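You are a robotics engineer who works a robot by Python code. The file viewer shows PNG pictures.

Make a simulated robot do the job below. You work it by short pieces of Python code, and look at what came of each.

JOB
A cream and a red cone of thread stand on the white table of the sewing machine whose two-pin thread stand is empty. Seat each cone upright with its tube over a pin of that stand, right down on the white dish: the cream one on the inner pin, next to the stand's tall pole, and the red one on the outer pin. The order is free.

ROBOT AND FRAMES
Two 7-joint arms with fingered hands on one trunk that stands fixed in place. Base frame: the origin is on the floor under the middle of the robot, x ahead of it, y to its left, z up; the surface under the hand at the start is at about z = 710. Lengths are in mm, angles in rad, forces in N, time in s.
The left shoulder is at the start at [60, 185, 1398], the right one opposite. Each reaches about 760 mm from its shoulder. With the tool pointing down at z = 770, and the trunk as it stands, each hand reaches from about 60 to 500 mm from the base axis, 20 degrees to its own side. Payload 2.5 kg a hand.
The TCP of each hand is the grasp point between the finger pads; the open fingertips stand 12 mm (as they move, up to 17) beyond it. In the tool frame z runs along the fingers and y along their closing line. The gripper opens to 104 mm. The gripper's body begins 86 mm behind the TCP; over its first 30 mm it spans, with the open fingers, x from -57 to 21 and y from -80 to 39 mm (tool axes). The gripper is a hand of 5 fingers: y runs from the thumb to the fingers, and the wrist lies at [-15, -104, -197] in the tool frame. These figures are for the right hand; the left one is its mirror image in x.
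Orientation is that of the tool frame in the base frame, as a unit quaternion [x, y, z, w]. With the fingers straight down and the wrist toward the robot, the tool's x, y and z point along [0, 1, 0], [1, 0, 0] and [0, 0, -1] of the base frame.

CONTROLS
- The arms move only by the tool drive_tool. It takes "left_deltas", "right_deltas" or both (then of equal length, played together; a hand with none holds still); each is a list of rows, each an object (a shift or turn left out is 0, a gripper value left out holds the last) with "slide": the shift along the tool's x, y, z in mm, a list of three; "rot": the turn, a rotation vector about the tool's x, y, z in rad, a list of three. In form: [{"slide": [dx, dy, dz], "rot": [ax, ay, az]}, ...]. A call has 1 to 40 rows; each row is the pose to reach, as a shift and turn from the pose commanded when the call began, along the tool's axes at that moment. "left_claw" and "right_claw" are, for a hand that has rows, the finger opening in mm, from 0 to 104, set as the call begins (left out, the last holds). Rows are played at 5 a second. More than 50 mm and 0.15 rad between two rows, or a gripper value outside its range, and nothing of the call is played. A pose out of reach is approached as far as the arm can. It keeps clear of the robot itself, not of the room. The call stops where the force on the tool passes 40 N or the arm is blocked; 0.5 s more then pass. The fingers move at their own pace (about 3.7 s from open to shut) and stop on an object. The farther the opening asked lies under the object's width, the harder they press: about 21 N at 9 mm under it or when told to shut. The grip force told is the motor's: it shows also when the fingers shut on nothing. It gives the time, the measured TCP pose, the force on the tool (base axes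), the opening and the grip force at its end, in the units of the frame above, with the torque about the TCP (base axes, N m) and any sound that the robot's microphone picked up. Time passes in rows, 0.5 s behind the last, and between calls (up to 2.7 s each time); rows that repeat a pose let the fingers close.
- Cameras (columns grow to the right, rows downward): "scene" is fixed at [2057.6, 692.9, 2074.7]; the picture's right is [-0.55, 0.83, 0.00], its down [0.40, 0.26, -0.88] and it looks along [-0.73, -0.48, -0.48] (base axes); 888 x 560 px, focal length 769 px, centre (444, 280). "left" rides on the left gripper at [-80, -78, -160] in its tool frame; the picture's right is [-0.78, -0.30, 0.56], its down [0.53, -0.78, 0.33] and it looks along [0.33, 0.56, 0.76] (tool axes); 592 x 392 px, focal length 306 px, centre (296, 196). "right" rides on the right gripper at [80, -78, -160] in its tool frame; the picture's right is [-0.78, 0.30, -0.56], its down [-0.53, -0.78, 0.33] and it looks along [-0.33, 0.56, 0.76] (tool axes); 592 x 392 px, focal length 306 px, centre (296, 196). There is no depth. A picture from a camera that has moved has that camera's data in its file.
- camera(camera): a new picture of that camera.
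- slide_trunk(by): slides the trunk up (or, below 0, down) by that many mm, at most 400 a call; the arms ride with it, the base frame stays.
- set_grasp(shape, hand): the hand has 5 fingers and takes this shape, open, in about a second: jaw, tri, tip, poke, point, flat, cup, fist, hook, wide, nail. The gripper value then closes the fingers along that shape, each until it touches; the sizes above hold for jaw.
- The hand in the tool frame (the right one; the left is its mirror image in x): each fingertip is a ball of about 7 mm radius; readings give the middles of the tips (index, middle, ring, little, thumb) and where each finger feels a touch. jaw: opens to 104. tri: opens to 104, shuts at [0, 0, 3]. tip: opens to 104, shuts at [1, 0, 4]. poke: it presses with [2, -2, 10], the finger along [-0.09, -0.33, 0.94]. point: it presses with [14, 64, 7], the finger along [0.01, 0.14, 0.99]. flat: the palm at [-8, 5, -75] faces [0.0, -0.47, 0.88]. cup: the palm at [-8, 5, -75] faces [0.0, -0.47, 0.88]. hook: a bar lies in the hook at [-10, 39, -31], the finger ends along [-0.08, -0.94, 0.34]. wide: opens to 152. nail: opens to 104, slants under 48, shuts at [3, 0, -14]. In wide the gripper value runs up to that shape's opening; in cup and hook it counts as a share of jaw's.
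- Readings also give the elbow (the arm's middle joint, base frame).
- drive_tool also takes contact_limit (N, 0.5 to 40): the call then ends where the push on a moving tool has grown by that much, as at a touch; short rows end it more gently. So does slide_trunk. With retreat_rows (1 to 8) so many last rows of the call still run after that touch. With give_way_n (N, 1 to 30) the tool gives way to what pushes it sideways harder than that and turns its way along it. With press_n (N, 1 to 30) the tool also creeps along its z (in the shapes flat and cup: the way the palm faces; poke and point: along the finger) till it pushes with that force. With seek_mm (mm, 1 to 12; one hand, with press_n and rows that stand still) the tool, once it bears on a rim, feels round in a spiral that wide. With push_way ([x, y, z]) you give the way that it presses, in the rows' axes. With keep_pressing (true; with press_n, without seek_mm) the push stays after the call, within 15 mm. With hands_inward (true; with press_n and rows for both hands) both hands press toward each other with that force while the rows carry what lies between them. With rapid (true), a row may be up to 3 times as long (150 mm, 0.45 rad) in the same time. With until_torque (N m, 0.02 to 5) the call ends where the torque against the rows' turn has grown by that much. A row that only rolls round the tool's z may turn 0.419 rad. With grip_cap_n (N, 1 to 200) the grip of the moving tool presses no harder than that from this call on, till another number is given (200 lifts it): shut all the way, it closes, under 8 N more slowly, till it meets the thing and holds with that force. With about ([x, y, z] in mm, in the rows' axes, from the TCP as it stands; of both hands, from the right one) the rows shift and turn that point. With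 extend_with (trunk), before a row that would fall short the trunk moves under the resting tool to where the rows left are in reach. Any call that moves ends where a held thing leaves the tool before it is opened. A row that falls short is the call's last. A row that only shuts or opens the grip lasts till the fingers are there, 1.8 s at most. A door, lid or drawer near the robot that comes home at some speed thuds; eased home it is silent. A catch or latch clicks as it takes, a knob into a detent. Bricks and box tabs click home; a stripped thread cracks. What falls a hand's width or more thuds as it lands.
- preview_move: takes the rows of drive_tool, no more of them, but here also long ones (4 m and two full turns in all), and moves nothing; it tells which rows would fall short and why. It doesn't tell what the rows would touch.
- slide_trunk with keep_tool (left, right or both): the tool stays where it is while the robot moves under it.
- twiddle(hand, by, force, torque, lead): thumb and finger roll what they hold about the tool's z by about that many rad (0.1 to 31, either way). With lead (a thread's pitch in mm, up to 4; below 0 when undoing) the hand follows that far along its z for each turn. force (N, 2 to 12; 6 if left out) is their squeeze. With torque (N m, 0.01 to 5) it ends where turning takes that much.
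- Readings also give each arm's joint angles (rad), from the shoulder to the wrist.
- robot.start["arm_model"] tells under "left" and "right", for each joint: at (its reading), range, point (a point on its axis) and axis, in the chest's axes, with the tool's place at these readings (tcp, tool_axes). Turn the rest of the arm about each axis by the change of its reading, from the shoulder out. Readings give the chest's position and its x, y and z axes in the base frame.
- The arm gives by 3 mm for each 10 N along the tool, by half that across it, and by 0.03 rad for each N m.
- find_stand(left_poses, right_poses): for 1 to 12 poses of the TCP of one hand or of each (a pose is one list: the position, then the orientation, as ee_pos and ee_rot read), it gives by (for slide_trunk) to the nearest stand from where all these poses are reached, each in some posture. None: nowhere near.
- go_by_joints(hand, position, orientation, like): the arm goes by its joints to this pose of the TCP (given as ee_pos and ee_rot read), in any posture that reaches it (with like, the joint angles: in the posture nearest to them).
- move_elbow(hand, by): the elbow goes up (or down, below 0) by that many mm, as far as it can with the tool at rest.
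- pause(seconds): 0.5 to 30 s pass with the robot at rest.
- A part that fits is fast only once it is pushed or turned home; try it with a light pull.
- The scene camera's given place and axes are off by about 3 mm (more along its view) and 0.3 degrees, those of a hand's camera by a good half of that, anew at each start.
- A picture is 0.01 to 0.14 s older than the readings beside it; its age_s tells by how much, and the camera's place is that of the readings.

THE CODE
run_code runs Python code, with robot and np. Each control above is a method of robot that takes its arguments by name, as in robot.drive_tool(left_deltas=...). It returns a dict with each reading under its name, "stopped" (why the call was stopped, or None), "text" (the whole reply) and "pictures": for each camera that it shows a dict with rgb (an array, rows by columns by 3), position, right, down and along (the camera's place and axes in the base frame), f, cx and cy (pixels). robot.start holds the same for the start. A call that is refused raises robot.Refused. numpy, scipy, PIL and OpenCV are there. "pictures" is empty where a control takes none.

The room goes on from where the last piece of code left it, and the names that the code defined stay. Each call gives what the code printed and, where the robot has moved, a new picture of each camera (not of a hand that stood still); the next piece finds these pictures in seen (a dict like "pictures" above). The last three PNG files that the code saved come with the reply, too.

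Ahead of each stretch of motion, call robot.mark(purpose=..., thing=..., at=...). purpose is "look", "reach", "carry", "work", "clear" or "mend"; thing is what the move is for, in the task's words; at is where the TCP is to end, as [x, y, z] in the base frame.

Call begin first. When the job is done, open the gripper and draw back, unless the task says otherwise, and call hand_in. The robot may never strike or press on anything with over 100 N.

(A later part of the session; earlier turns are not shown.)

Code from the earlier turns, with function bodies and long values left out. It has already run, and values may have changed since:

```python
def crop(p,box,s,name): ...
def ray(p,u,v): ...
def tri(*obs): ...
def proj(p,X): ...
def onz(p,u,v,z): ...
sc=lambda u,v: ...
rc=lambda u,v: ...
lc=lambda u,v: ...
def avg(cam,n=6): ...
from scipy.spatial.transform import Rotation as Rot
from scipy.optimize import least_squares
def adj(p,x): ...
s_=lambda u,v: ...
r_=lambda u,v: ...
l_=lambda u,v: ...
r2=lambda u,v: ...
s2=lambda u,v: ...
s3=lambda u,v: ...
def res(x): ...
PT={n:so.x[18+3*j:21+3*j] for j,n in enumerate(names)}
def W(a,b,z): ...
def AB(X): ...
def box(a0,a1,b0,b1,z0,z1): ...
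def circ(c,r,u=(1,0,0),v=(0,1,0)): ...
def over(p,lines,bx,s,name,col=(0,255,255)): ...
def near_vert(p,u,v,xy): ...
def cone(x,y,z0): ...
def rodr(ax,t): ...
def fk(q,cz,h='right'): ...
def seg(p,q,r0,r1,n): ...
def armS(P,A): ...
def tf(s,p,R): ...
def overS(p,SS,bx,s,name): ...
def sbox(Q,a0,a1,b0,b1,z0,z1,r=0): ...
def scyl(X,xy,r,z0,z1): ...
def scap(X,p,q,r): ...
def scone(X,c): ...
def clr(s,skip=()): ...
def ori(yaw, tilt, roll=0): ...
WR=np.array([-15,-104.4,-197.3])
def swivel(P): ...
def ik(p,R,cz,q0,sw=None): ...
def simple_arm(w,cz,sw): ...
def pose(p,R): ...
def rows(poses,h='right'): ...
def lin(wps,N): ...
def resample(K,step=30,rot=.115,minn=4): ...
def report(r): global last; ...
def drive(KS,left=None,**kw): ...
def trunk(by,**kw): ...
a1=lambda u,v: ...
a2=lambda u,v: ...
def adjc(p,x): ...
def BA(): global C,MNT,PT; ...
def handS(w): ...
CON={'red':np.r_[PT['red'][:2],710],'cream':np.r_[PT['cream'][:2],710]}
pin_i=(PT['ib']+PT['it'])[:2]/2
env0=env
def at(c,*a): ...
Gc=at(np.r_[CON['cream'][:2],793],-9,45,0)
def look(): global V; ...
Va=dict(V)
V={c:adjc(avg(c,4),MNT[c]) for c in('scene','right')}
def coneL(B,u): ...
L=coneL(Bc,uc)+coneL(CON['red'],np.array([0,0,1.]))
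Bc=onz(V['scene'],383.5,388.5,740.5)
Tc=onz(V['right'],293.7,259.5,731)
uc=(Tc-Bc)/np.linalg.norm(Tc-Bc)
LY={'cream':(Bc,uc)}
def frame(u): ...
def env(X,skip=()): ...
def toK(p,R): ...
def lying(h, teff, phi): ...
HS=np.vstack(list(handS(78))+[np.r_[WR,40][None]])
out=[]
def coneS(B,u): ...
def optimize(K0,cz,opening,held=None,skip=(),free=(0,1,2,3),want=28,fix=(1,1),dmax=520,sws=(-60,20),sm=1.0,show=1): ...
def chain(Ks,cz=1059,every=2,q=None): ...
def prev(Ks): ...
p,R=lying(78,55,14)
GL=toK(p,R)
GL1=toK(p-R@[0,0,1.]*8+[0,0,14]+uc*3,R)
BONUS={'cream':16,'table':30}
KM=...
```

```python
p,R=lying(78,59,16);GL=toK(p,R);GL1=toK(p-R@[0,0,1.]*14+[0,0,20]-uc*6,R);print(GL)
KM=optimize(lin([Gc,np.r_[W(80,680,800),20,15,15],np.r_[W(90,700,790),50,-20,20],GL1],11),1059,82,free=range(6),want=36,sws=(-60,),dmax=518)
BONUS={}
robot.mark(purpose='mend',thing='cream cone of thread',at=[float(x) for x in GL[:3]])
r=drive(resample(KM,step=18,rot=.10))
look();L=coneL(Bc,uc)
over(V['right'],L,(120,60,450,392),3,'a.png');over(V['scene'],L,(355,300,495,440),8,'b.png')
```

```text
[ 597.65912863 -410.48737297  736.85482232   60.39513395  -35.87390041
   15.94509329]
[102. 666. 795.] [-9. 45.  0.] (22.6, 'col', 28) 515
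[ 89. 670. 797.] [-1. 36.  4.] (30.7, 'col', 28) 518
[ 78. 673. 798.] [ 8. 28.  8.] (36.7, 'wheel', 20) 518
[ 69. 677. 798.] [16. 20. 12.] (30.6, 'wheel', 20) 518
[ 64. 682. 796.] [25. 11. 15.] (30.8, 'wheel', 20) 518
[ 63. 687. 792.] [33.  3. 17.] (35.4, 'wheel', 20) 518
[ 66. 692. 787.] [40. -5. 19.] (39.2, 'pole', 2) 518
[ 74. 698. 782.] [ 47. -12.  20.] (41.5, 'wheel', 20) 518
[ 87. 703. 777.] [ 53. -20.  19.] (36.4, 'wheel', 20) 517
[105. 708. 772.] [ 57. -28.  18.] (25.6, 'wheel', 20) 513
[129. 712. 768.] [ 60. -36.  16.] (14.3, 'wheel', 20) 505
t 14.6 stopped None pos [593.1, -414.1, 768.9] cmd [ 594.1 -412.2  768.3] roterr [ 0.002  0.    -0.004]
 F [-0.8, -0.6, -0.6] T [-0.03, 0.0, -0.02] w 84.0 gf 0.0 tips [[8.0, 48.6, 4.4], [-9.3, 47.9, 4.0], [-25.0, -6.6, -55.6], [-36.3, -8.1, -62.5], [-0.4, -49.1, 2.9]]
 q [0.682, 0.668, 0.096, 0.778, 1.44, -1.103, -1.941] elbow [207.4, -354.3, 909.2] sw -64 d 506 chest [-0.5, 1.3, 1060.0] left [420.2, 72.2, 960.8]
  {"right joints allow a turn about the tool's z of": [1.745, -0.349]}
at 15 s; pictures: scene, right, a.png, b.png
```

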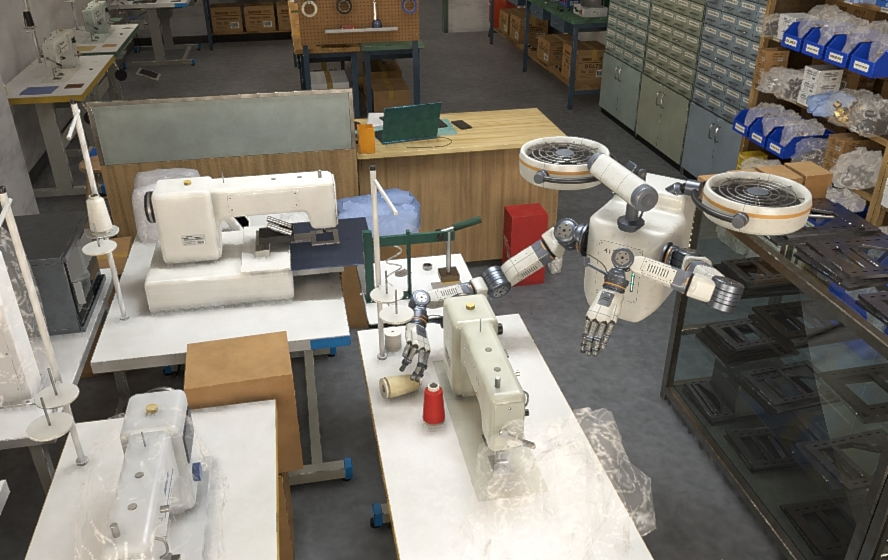

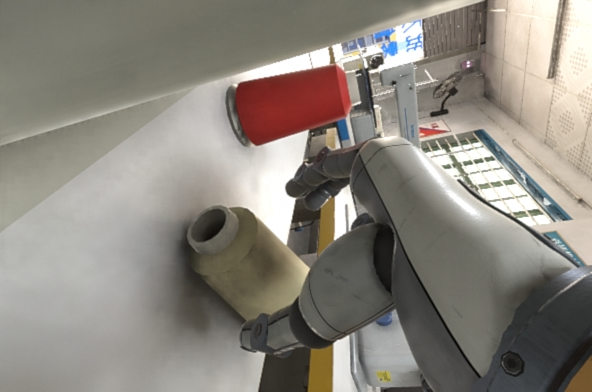

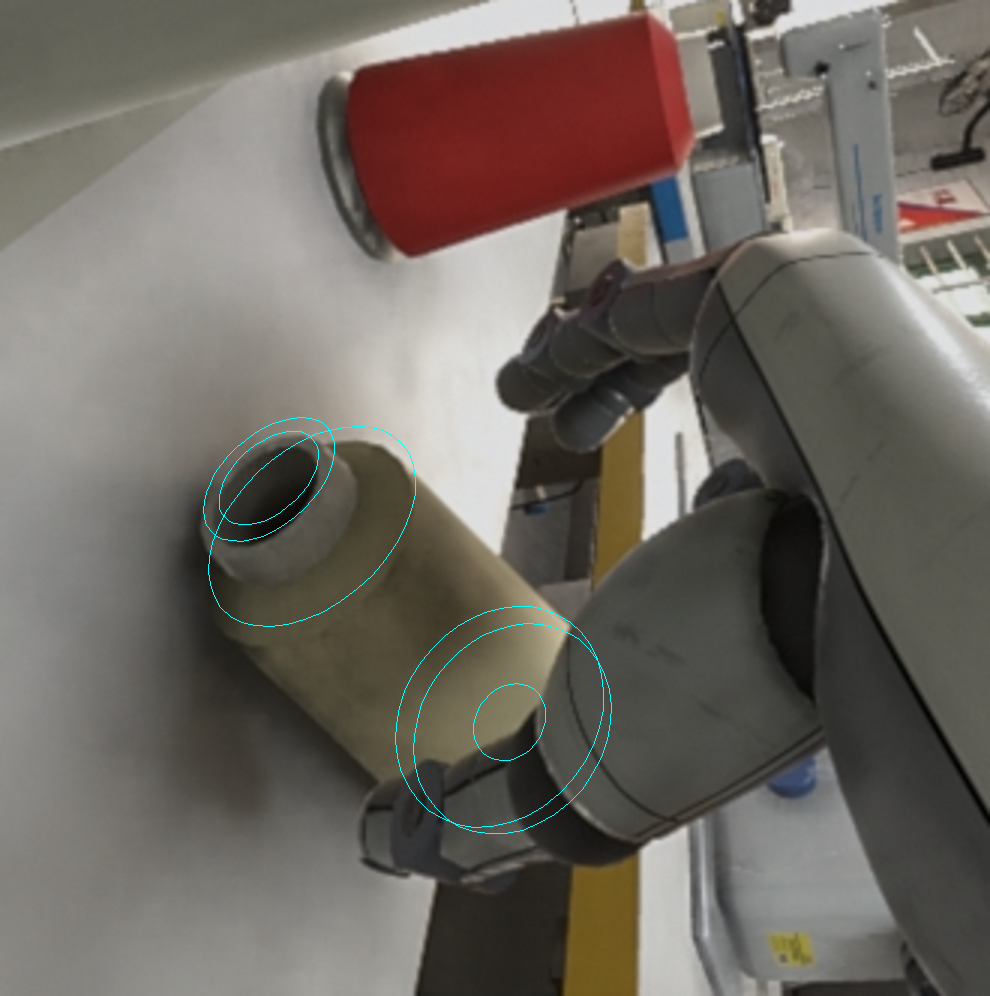

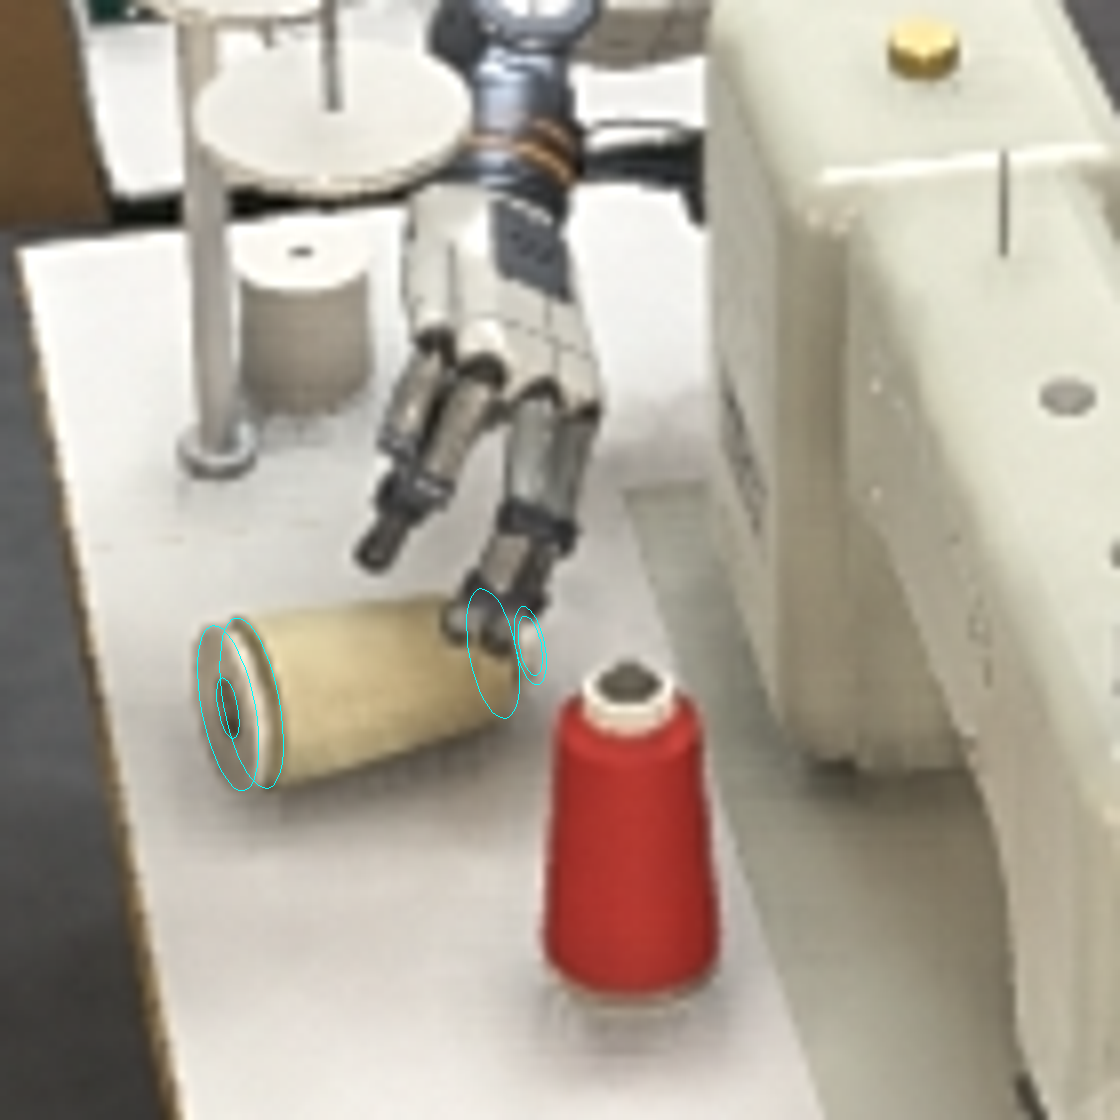

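```python
Vb=dict(V)
T2=tri((Va['right'],293.7,259.5),(V['right'],209.3,224.7));print(T2,Tc)
dT=T2[0]-Tc;Tc=T2[0];Bc=Bc+[-.7,-1,-.5];uc=(Tc-Bc)/np.linalg.norm(Tc-Bc);print(np.linalg.norm(Tc-Bc),uc)
p,R=lying(76,59,16);GL=toK(p+[1,1,0],R);print(GL)
robot.mark(purpose='mend',thing='cream cone of thread',at=[float(x) for x in GL[:3]])
r=drive(resample([GL1,GL],step=12),contact_limit=8)
if not r['stopped']:
    r=drive([GL]*3,right_claw=30,grip_cap_n=20)
look();L=coneL(Bc,uc)
over(V['right'],L,(120,60,450,392),3,'a.png');over(V['scene'],L,(355,300,495,440),8,'b.png')
```

```text
(array([ 568.2, -391.6,  728.5]), [1.0, 1.0]) [ 567.1 -391.2  731. ]
115.2477765512202 [-0.846871    0.52235281 -0.09978501]
[ 600.23216348 -410.71232668  735.10593783   59.97253176  -36.95595093
   15.9180203 ]
t 16.5 stopped None pos [600.3, -412.2, 734.5] cmd [ 600.2 -410.7  735.1] roterr [-0.001  0.001  0.001]
 F [-0.1, 0.4, 1.4] T [-0.11, 0.05, -0.01] w 84.0 gf 0.3 tips [[8.0, 48.6, 4.4], [-9.3, 47.9, 4.0], [-25.0, -6.6, -55.6], [-36.3, -8.1, -62.5], [-1.4, -49.1, 3.3]]
 q [0.721, 0.618, 0.11, 0.618, 1.456, -1.051, -2.107] elbow [220.7, -344.4, 909.3] sw -67 d 517 chest [-0.7, 1.4, 1060.0] left [420.1, 72.3, 960.8]
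  {'right_touch': [None, None, None, None, [2.1, -56.1, 11.0]], "right joints allow a turn about the tool's z of": [1.745, -0.175]}
t 18.4 stopped None pos [599.2, -411.5, 733.1] cmd [ 600.2 -410.7  735.1] roterr [ 0.002 -0.     0.002]
 F [0.3, 0.1, 0.3] T [-0.01, -0.02, -0.01] w 37.9 gf 18.0 tips [[8.2, 23.5, 4.0], [-9.9, 25.6, 4.0], [-23.6, -6.5, -62.8], [-36.2, -8.0, -69.2], [-0.2, -31.8, 3.0]]
 q [0.721, 0.618, 0.112, 0.613, 1.459, -1.052, -2.112] elbow [220.7, -344.4, 909.3] sw -67 d 517 chest [-0.5, 1.3, 1059.9] left [420.2, 72.2, 960.8]
  {'left_mean force': [0.01, -0.04, -0.08], 'right_mean force': [-0.06, 0.31, 0.48], 'right_touch': [[7.4, 19.6, 1.6], [-10.1, 22.2, 4.2], None, None, [-0.1, -27.2, 2.5]], "right joints allow a turn about the tool's z of": [1.745, -0.175]}
at 18 s; pictures: scene, right, a.png, b.png
```

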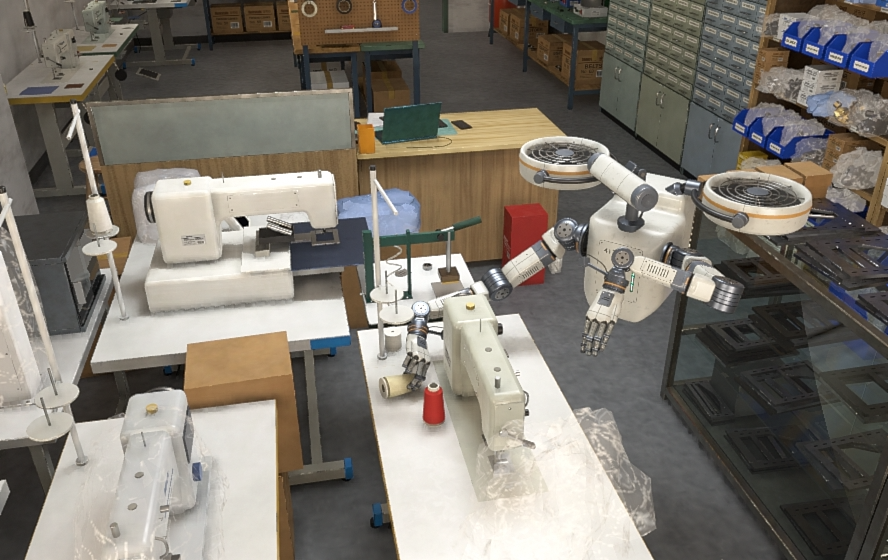

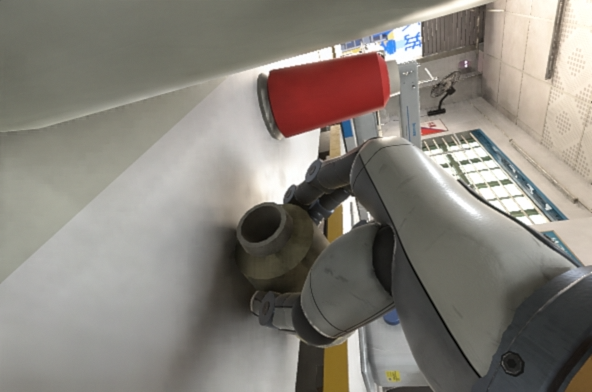

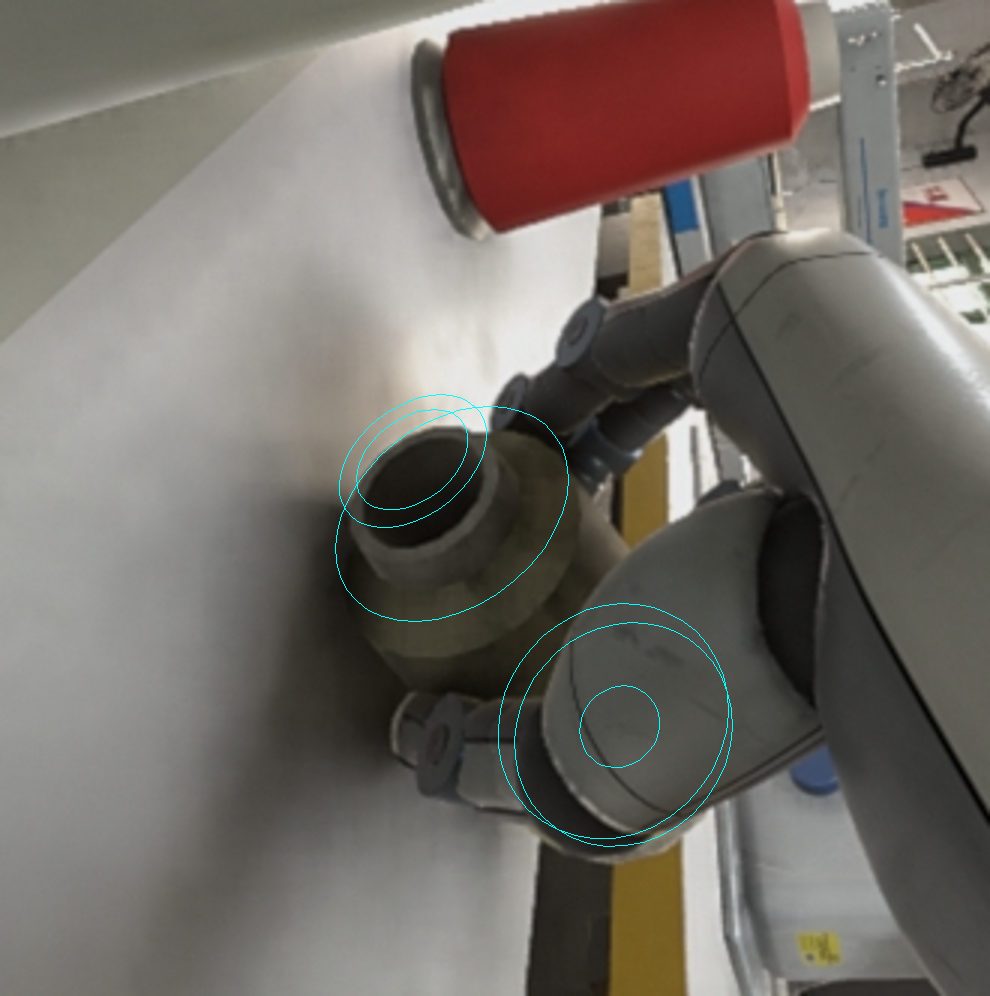

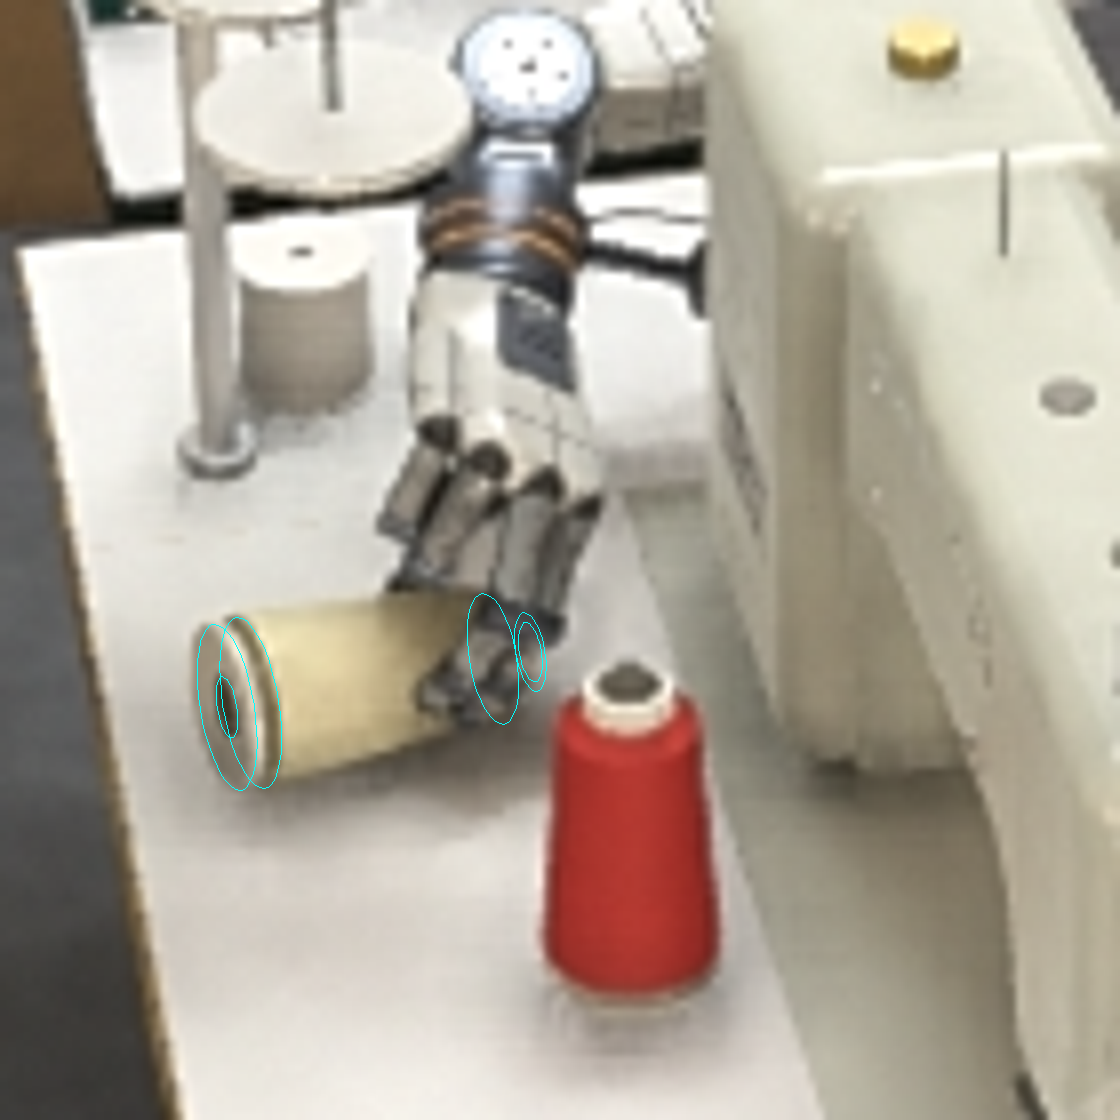

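```python
def meas(r=None):
    r=r or last;return np.array(r['right_ee_pos']),Rot.from_quat(r['right_ee_rot']).as_matrix()
p,R=meas();Bt=R.T@(Bc-p)
o,d=ray(V['right'],120+423/3,60+495/3);ts=np.linspace(80,220,1401);X=o+ts[:,None]*d
i=np.argmin(np.abs(np.linalg.norm(X-Bc,axis=1)-116));Tt=R.T@(X[i]-p);ut=(Tt-Bt)/np.linalg.norm(Tt-Bt);print(Bt,Tt,ut,np.degrees(np.arctan2(ut[0],-ut[2])),np.degrees(np.arcsin(ut[1])))
HELD=coneS(Bt,ut);Vg=dict(V)
BONUS={'pole':4,'pi':15,'table':22}
U1=np.r_[W(-10,652,915),-48,58,0]
GLu=GL+np.r_[W(-6,-1,14),0,0,0]
K1=optimize(np.vstack([GL,lin([GLu,np.r_[W(85,700,790),45,-12,18],np.r_[W(60,680,830),10,25,12],np.r_[W(25,662,870),-25,50,3],U1],15)]),1059,48,held=HELD,skip=('cream',),free=range(6),want=36,sws=(-60,),fix=(2,1),dmax=515)
chain(K1,every=3);prev(K1[1:])
```

```text
[-66.49414604   0.24288246  41.05763693] [ 31.2220458   -5.14279063 -21.16163091] [ 0.84260965 -0.04644082 -0.53651861] 57.51368714589755 -2.6618204168304618
[134. 715. 735.] [ 60. -37.  16.] (20.7, 'table', 68) 516
[128. 714. 749.] [ 60. -37.  16.] (29.6, 'wheel', 76) 510
[116. 714. 760.] [ 60. -35.  17.] (28.0, 'wheel', 20) 509
[103. 712. 769.] [ 58. -32.  18.] (29.4, 'wheel', 20) 508
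[ 90. 710. 779.] [ 55. -28.  18.] (32.0, 'wheel', 20) 504
[ 77. 706. 789.] [ 50. -23.  18.] (35.3, 'wheel', 20) 499
[ 65. 702. 799.] [ 44. -17.  17.] (35.7, 'wheel', 20) 494
[ 54. 696. 809.] [ 36. -10.  16.] (33.8, 'wheel', 20) 489
[ 43. 691. 820.] [27. -2. 15.] (33.6, 'wheel', 20) 485
[ 34. 685. 831.] [18.  6. 13.] (35.9, 'di', 12) 481
[ 25. 678. 842.] [ 8. 14. 11.] (35.9, 'pole', 56) 475
[ 17. 672. 855.] [-3. 23.  9.] (34.1, 'pole', 47) 467
[  9. 667. 868.] [-14.  31.   7.] (33.6, 'di', 6) 455
[  2. 661. 883.] [-25.  40.   5.] (32.3, 'di', 30) 436
[ -4. 656. 898.] [-36.  49.   2.] (30.4, 'di', 31) 411
[-10. 652. 915.] [-48.  58.   0.] (31.2, 'wheel', 28) 380
[ 0.72  0.62  0.11  0.63  1.45 -1.05 -2.1 ] 0.0 -67 (24.8, 'wheel')
[ 0.68  0.71  0.12  0.75  1.47 -1.16 -1.91] 0.0 -63 (55.2, 'wheel')
[ 0.64  0.82  0.11  0.9   1.41 -1.24 -1.43] 0.0 -58 (66.3, 'di')
[ 0.59  0.92  0.14  1.03  1.34 -1.32 -0.8 ] 0.0 -55 (89.3, 'di')
[ 0.36  0.94  0.41  1.24  1.33 -1.34 -0.09] 0.0 -56 (142.2, 'di')
[ 0.09  0.68  0.84  1.7   1.1  -1.28  0.66] 0.0 -69 (125.4, 'table')
every row is in reach
right fingertips at the last pose, as now bent (base frame): [[474.0, -482.0, 918.0], [469.0, -490.0, 903.0], [399.0, -508.0, 927.0], [390.0, -515.0, 920.0], [433.0, -444.0, 912.0]]
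at 18 s; pictures: scene
```

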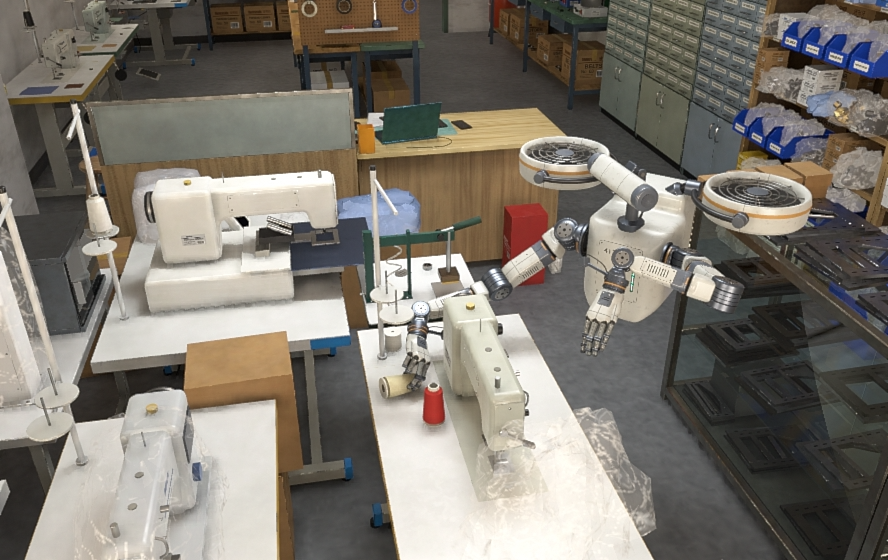

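```python
BONUS={}
robot.mark(purpose='carry',thing='cream cone of thread',at=[float(pin_i[0]),float(pin_i[1]),1058.])
r=drive(resample(K1,step=20,rot=.105))
def lookavg():
    global V
    V={}
    for c in('scene','right'):
        ps=[robot.camera(camera=c)['pictures'][c] for i in range(3)];p=dict(ps[-1]);p['rgb']=np.mean([q['rgb'].astype(float) for q in ps],0).round().astype(np.uint8);V[c]=adjc(p,MNT[c])
lookavg();p,R=meas();L=coneL(p+R@Bt,R@ut)
over(V['right'],L,(120,60,450,392),3,'a.png');over(V['scene'],L,(375,250,475,350),10,'b.png')
```

```text
t 24.1 stopped None pos [453.2, -469.8, 914.2] cmd [ 454.  -468.1  915. ] roterr [-0.003  0.     0.002]
 F [-0.1, -0.8, -1.1] T [-0.03, -0.02, 0.03] w 38.2 gf 18.5 tips [[7.4, 22.9, 3.8], [-9.0, 25.6, 4.2], [-24.9, -5.3, -66.4], [-37.0, -6.0, -70.6], [-0.9, -31.9, 3.0]]
 q [-0.026, 0.757, 0.806, 1.695, 1.196, -1.164, 0.709] elbow [71.5, -380.3, 873.4] sw -60 d 381 chest [0.6, 0.2, 1059.0] left [420.3, 72.1, 960.8]
  {'right_touch': [[7.4, 19.5, 1.8], [-8.8, 22.0, 3.8], None, None, [-0.6, -27.2, 3.0]], "right joints allow a turn about the tool's z of": [2.094, -1.571]}
at 24 s; pictures: scene, right, a.png, b.png
```

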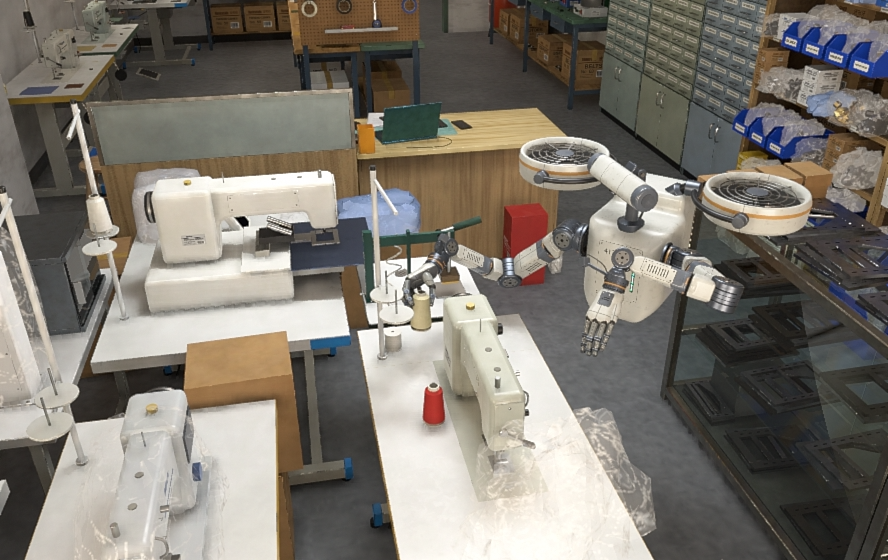

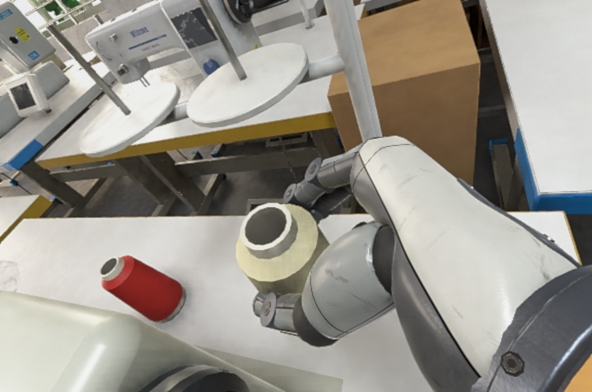

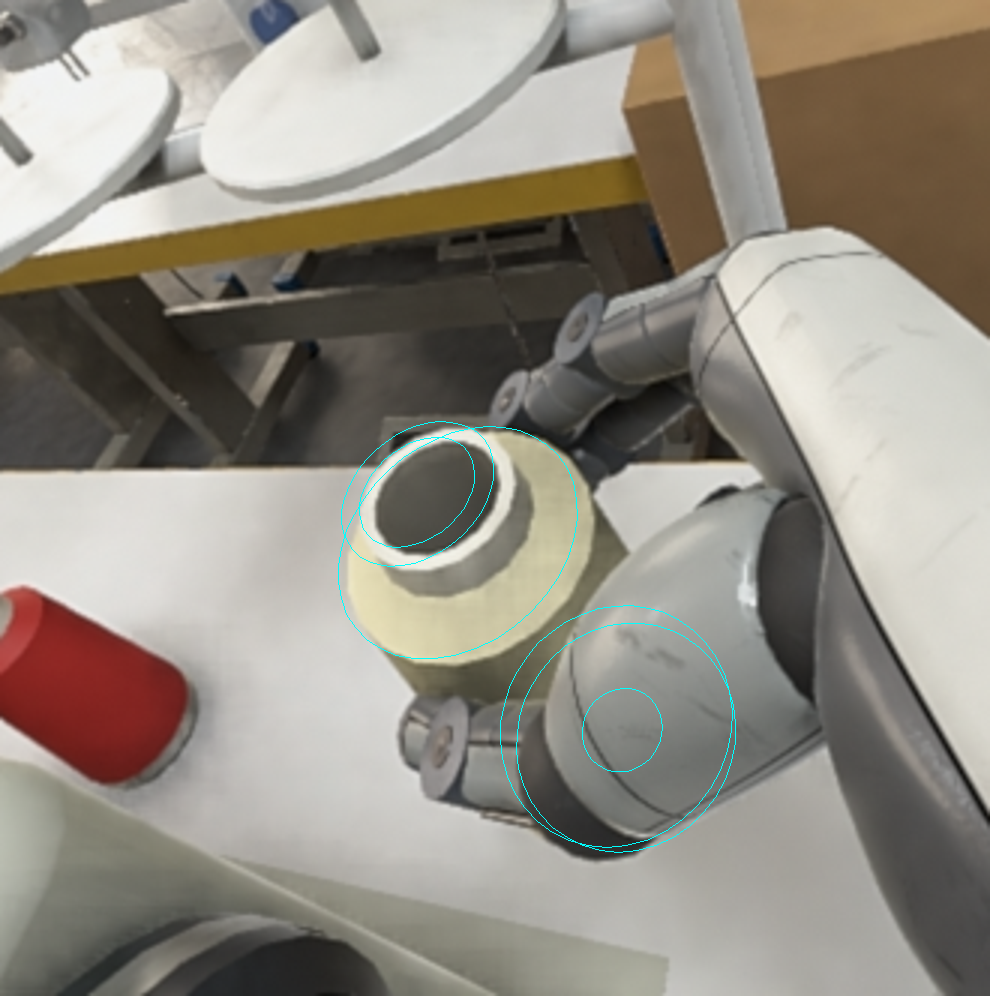

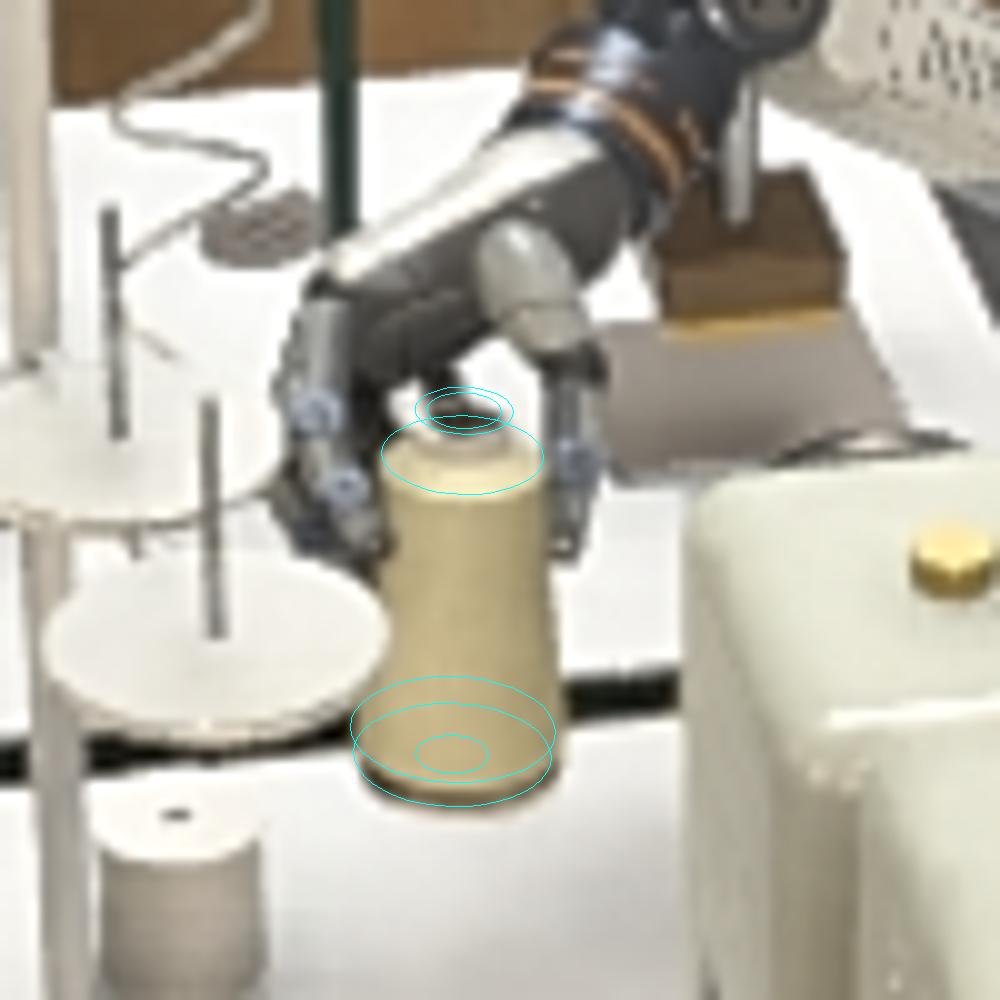

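```python
Vu=dict(V)
def rh(p,u,v,xy):
    X=near_vert(p,u,v,xy);return round(np.linalg.norm(X[:2]-xy),1),round(X[2],1)
for n,pts in dict(top=[(708,28),(724,125)],neck=[(676,33),(694,137)],sh=[(650,12),(678,168)],bot=[(356,69),(410,256)],base=[(334,76),(386,262)]).items():
    print(n,[rh(Vb['right'],120+u/3,60+v/3,CON['red'][:2]) for u,v in pts])
crop(V['right'],(220,185,340,305),9,'a.png')
L=[[PT['ob'],PT['ot']],[PT['ib'],PT['it']],circ(PT['ob'],48),circ(PT['ib'],48)]
over(V['right'],L,(30,0,330,170),4,'b.png');over(V['right'],coneL(CON['red'],np.array([0,0,1.])),(80,235,200,335),8,'c.png')
```

```text
top [(np.float64(14.8), np.float64(827.3)), (np.float64(13.8), np.float64(827.0))]
neck [(np.float64(15.8), np.float64(817.8)), (np.float64(15.2), np.float64(817.4))]
sh [(np.float64(23.5), np.float64(811.5)), (np.float64(23.2), np.float64(810.9))]
bot [(np.float64(31.1), np.float64(717.0)), (np.float64(31.1), np.float64(717.3))]
base [(np.float64(31.0), np.float64(709.1)), (np.float64(31.3), np.float64(708.3))]
at 24 s; pictures: a.png, b.png, c.png
```

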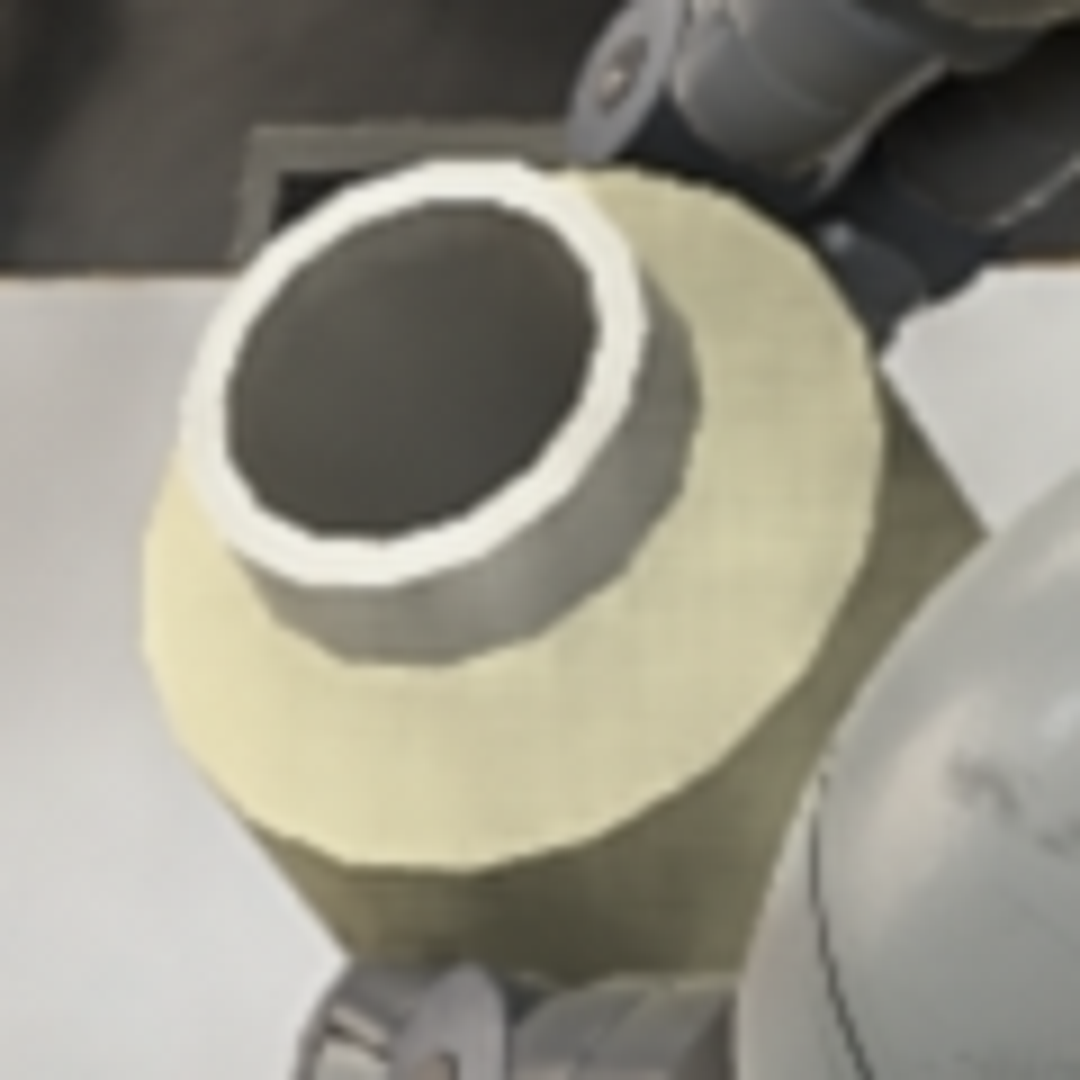

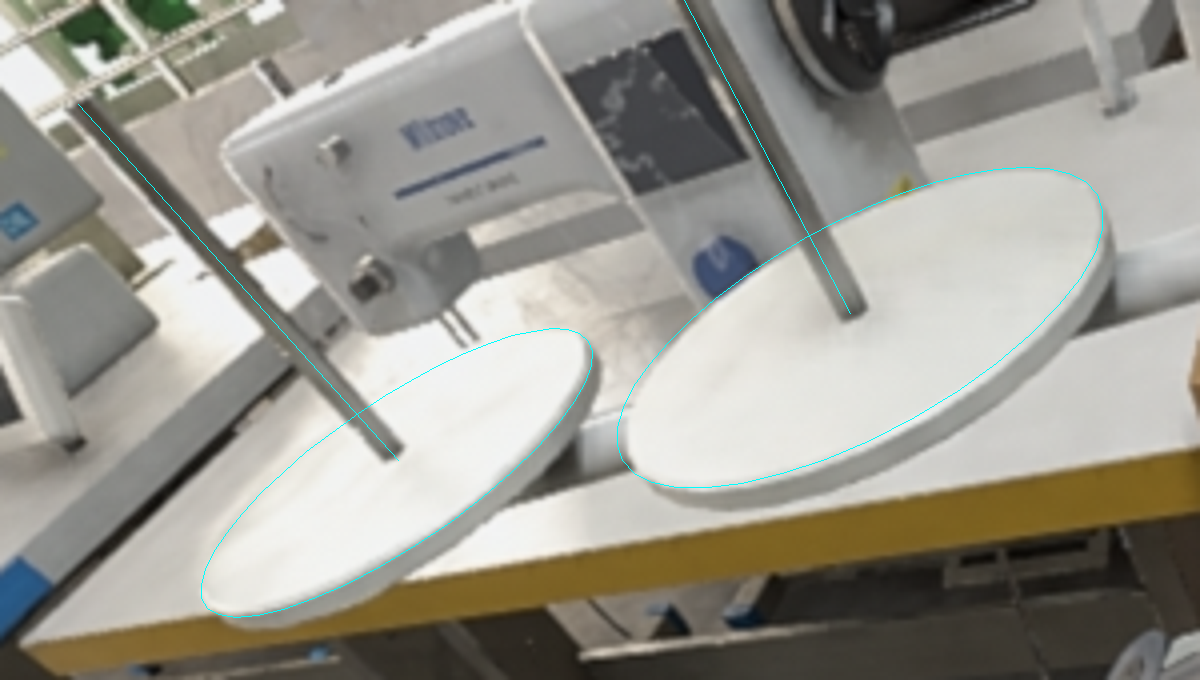

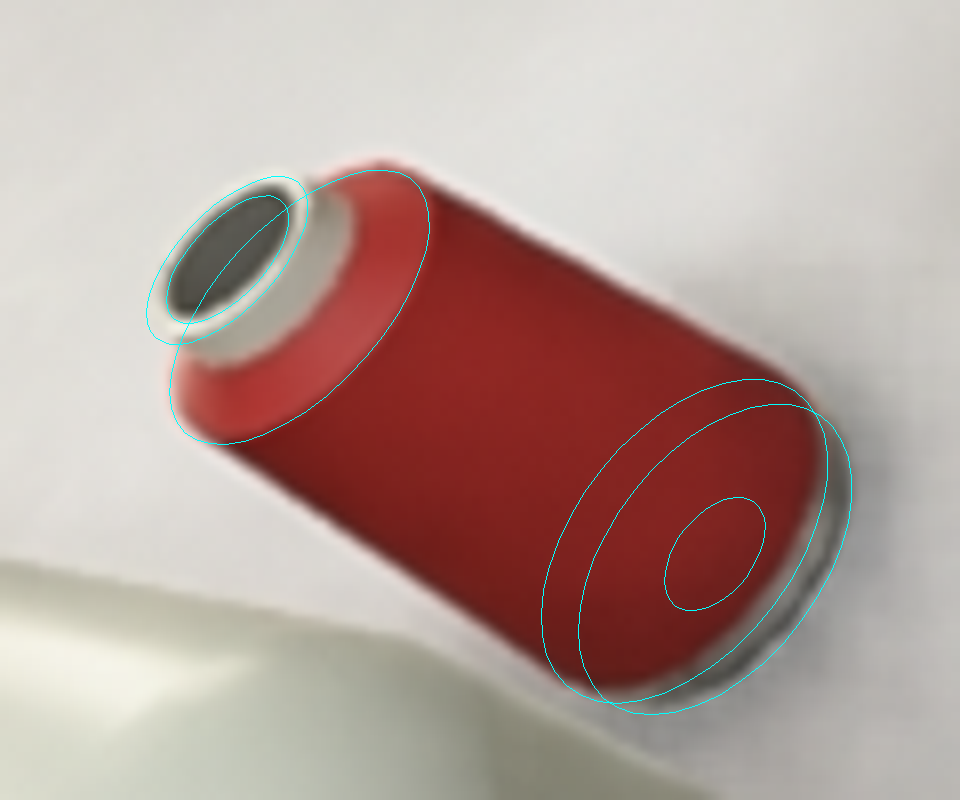

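```python
PROF=dict(inner=(118,11.3),outer=(118,14.3),neck=(108.6,15.5),sh=(102.2,23.4),bot=(8,31.1),base=(0,31))
def coneL(B,u,s=1.):
    F=frame(u/np.linalg.norm(u));return [circ(B+F[:,2]*h*s,r*s,F[:,0],F[:,1]) for h,r in list(PROF.values())+[(0,11.3)]]
import cv2
def fitcone(B0,u0,circs,sils,touch=()):
    def un(x):
        F=frame(u0);u=u0+F[:,0]*x[3]+F[:,1]*x[4];u/=np.linalg.norm(u);return B0+u0*100+x[:3]-u*100*x[5],u,x[5]
    def f(x):
        B,u,s=un(x);r=[(s-1)/.03]+list(x[6:]/.7)
        for j,(p,n,pts) in enumerate(circs):
            h,rad=PROF[n];c=B+u*h*s
            for uv in pts:
                o,d=ray(p,*uv);X=o+d*((c-o)@u)/(d@u);r.append((np.linalg.norm(X-c)-rad*s-x[6+j])/(np.linalg.norm(c-o)/p['f']*.6))
        for p,pts,sg in sils:
            F=frame(u);t=np.linspace(0,2*np.pi,120)[:,None]
            P=np.vstack([B+u*h*s+rr*s*(np.cos(t)*F[:,0]+np.sin(t)*F[:,1]) for h,rr in[PROF['sh'],PROF['bot'],PROF['base']]])
            from scipy.spatial import ConvexHull
            E=ConvexHull(proj(p,P)).equations
            r+=list((np.array(pts)@E[:,:2].T+E[:,2]).max(1)/sg)
        if len(touch):
            e=[]
            for X in touch:
                h=(X-B)@u;e.append(np.linalg.norm(X-B-h*u)-s*np.interp(h/s,[8,102.2],[31.1,23.4]))
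            r+=list((np.array(e)-np.mean(e))/1.)
        return np.array(r)
    so=least_squares(f,np.r_[np.zeros(5),1,np.zeros(len(circs))]);print('cost',so.cost.round(1),len(so.fun),so.x.round(3));return un(so.x)
z9=lambda l:[(220+u/9,185+v/9) for u,v in l]
circs=[(V['right'],'inner',z9([(226,410),(245,345),(295,270),(375,214),(450,197),(520,207),(575,250),(597,320),(580,385),(530,465),(455,520),(380,539),(310,533),(255,495)])),
(V['right'],'outer',z9([(182,420),(215,335),(280,235),(370,175),(460,158),(560,180),(620,240),(645,320),(630,395),(570,490),(490,555),(400,587),(310,585),(240,545)])),
(V['right'],'neck',z9([(275,625),(345,662),(440,665),(530,638),(620,572),(685,485),(703,395),(685,320)])),
(V['right'],'sh',z9([(142,570),(145,660),(185,750),(255,825),(350,866),(460,870),(580,843),(700,775),(800,675),(865,555),(885,440),(865,330),(810,245),(730,190),(640,168)]))]
sils=[(V['right'],z9([(985,525),(930,440),(350,960),(300,895)]),.7),(V['scene'],[(375+u/10,250+v/10) for u,v in[(460,813),(400,800),(520,802),(362,765),(568,730),(560,660),(552,590),(382,570),(383,480),(545,470)]],.5)]
p,R=meas();tch=[p+R@np.array(t) for t in last['right_touch'] if t]
B,u,s=fitcone(p+R@Bt,R@ut,circs,sils,tch);Bt=R.T@(B-p);ut=R.T@u;sC=s;print(B,u,Bt,ut)
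over(V['right'],coneL(B,u,s),(220,185,380,355),6,'a.png');over(V['scene'],coneL(B,u,s),(395,275,450,340),14,'b.png')
def upright(yaw,base):
    R0=ori(yaw,np.degrees(np.arctan2(ut[0],-ut[2])));w=R0@ut;ax=np.cross(w,[0,0,1.])
    R1=Rot.from_rotvec(ax/max(1e-9,np.linalg.norm(ax))*np.arccos(np.clip(w[2],-1,1))).as_matrix()@R0
    return toK(np.array(base)-R1@Bt,R1)
HELD=coneS(Bt,ut);BONUS={'pole':12,'pi':15}
Hc=upright(-124,np.r_[pin_i,1055+16]);print(Hc)
K2=optimize(lin([U1,upright(-80,W(-25,650,960)),upright(-108,W(5,685,1060)),Hc],16),1059,48,held=HELD,skip=('cream',),want=34,sws=(-70,-30))
chain(K2,every=3);prev(list(K2[1:])+[upright(-130,np.r_[pin_i,980])])
```

```text
cost 36.1 73 [-1.94  -1.288  0.357 -0.056  0.06   0.996 -0.052 -0.227 -0.858  0.684]
[ 456.97019182 -466.16475992  837.14844612] [-0.09626338 -0.02446545  0.99505518] [-62.45890329  -0.32928908  45.42189166] [ 0.79592973 -0.04432385 -0.60376424]
[ 551.93036316 -518.31587085 1148.12241671 -124.           52.81732797
   -2.54040186]
[-10. 652. 915.] [-48.  58.   0.] (31.2, 'wheel', 28) 380
[-14. 649. 939.] [-53.  57.  -0.] (30.9, 'di', 33) 358
[-17. 647. 963.] [-59.  56.  -1.] (28.4, 'di', 34) 340
[-19. 646. 987.] [-64.  55.  -1.] (32.8, 'di', 34) 328
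[ -19.  647. 1010.] [-69.  55.  -2.] (38.2, 'di', 65) 321
[ -19.  650. 1033.] [-74.  54.  -2.] (34.4, 'di', 60) 319
[ -18.  654. 1054.] [-79.  53.  -3.] (31.1, 'di', 61) 324
[ -15.  661. 1074.] [-84.  53.  -3.] (31.5, 'di', 61) 331
[ -12.  668. 1092.] [-89.  53.  -3.] (39.2, 'di', 61) 341
[  -8.  678. 1109.] [-94.  53.  -3.] (50.6, 'di', 61) 356
[  -4.  688. 1123.] [-99.  53.  -3.] (55.1, 'pole', 34) 373
[   1.  700. 1135.] [-104.   53.   -3.] (44.1, 'pi', 61) 393
[   6.  713. 1144.] [-109.   53.   -3.] (35.1, 'pi', 61) 414
[  12.  727. 1149.] [-114.   53.   -3.] (29.4, 'pi', 61) 436
[  18.  742. 1150.] [-119.   53.   -3.] (27.6, 'pi', 62) 459
[  24.  757. 1148.] [-124.   53.   -3.] (27.6, 'pi', 65) 483
[-0.02  0.76  0.8   1.7   1.19 -1.16  0.72] 0.0 -60 (113.7, 'table')
[ 0.02  0.87  0.81  1.96  0.88 -1.36  1.24] 0.0 -59 (137.2, 'table')
[ 0.21  1.18  0.56  1.98  0.76 -1.57  1.7 ] 0.0 -46 (190.3, 'wheel')
[-0.01  1.83  0.41  1.83  1.   -1.41  2.28] 0.0 -3 (233.2, 'wheel')
[-0.34  2.2   0.53  1.51  1.15 -1.43  2.51] 0.0 20 (196.2, 'bar')
[-0.69  2.48  0.6   1.01  1.27 -1.47  2.56] 0.0 35 (135.5, 'bar')
every row is in reach
right fingertips at the last pose, as now bent (base frame): [[541.0, -542.0, 1059.0], [532.0, -537.0, 1045.0], [501.0, -473.0, 1076.0], [494.0, -465.0, 1069.0], [572.0, -496.0, 1055.0]]
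at 24 s; pictures: scene, a.png, b.png
```

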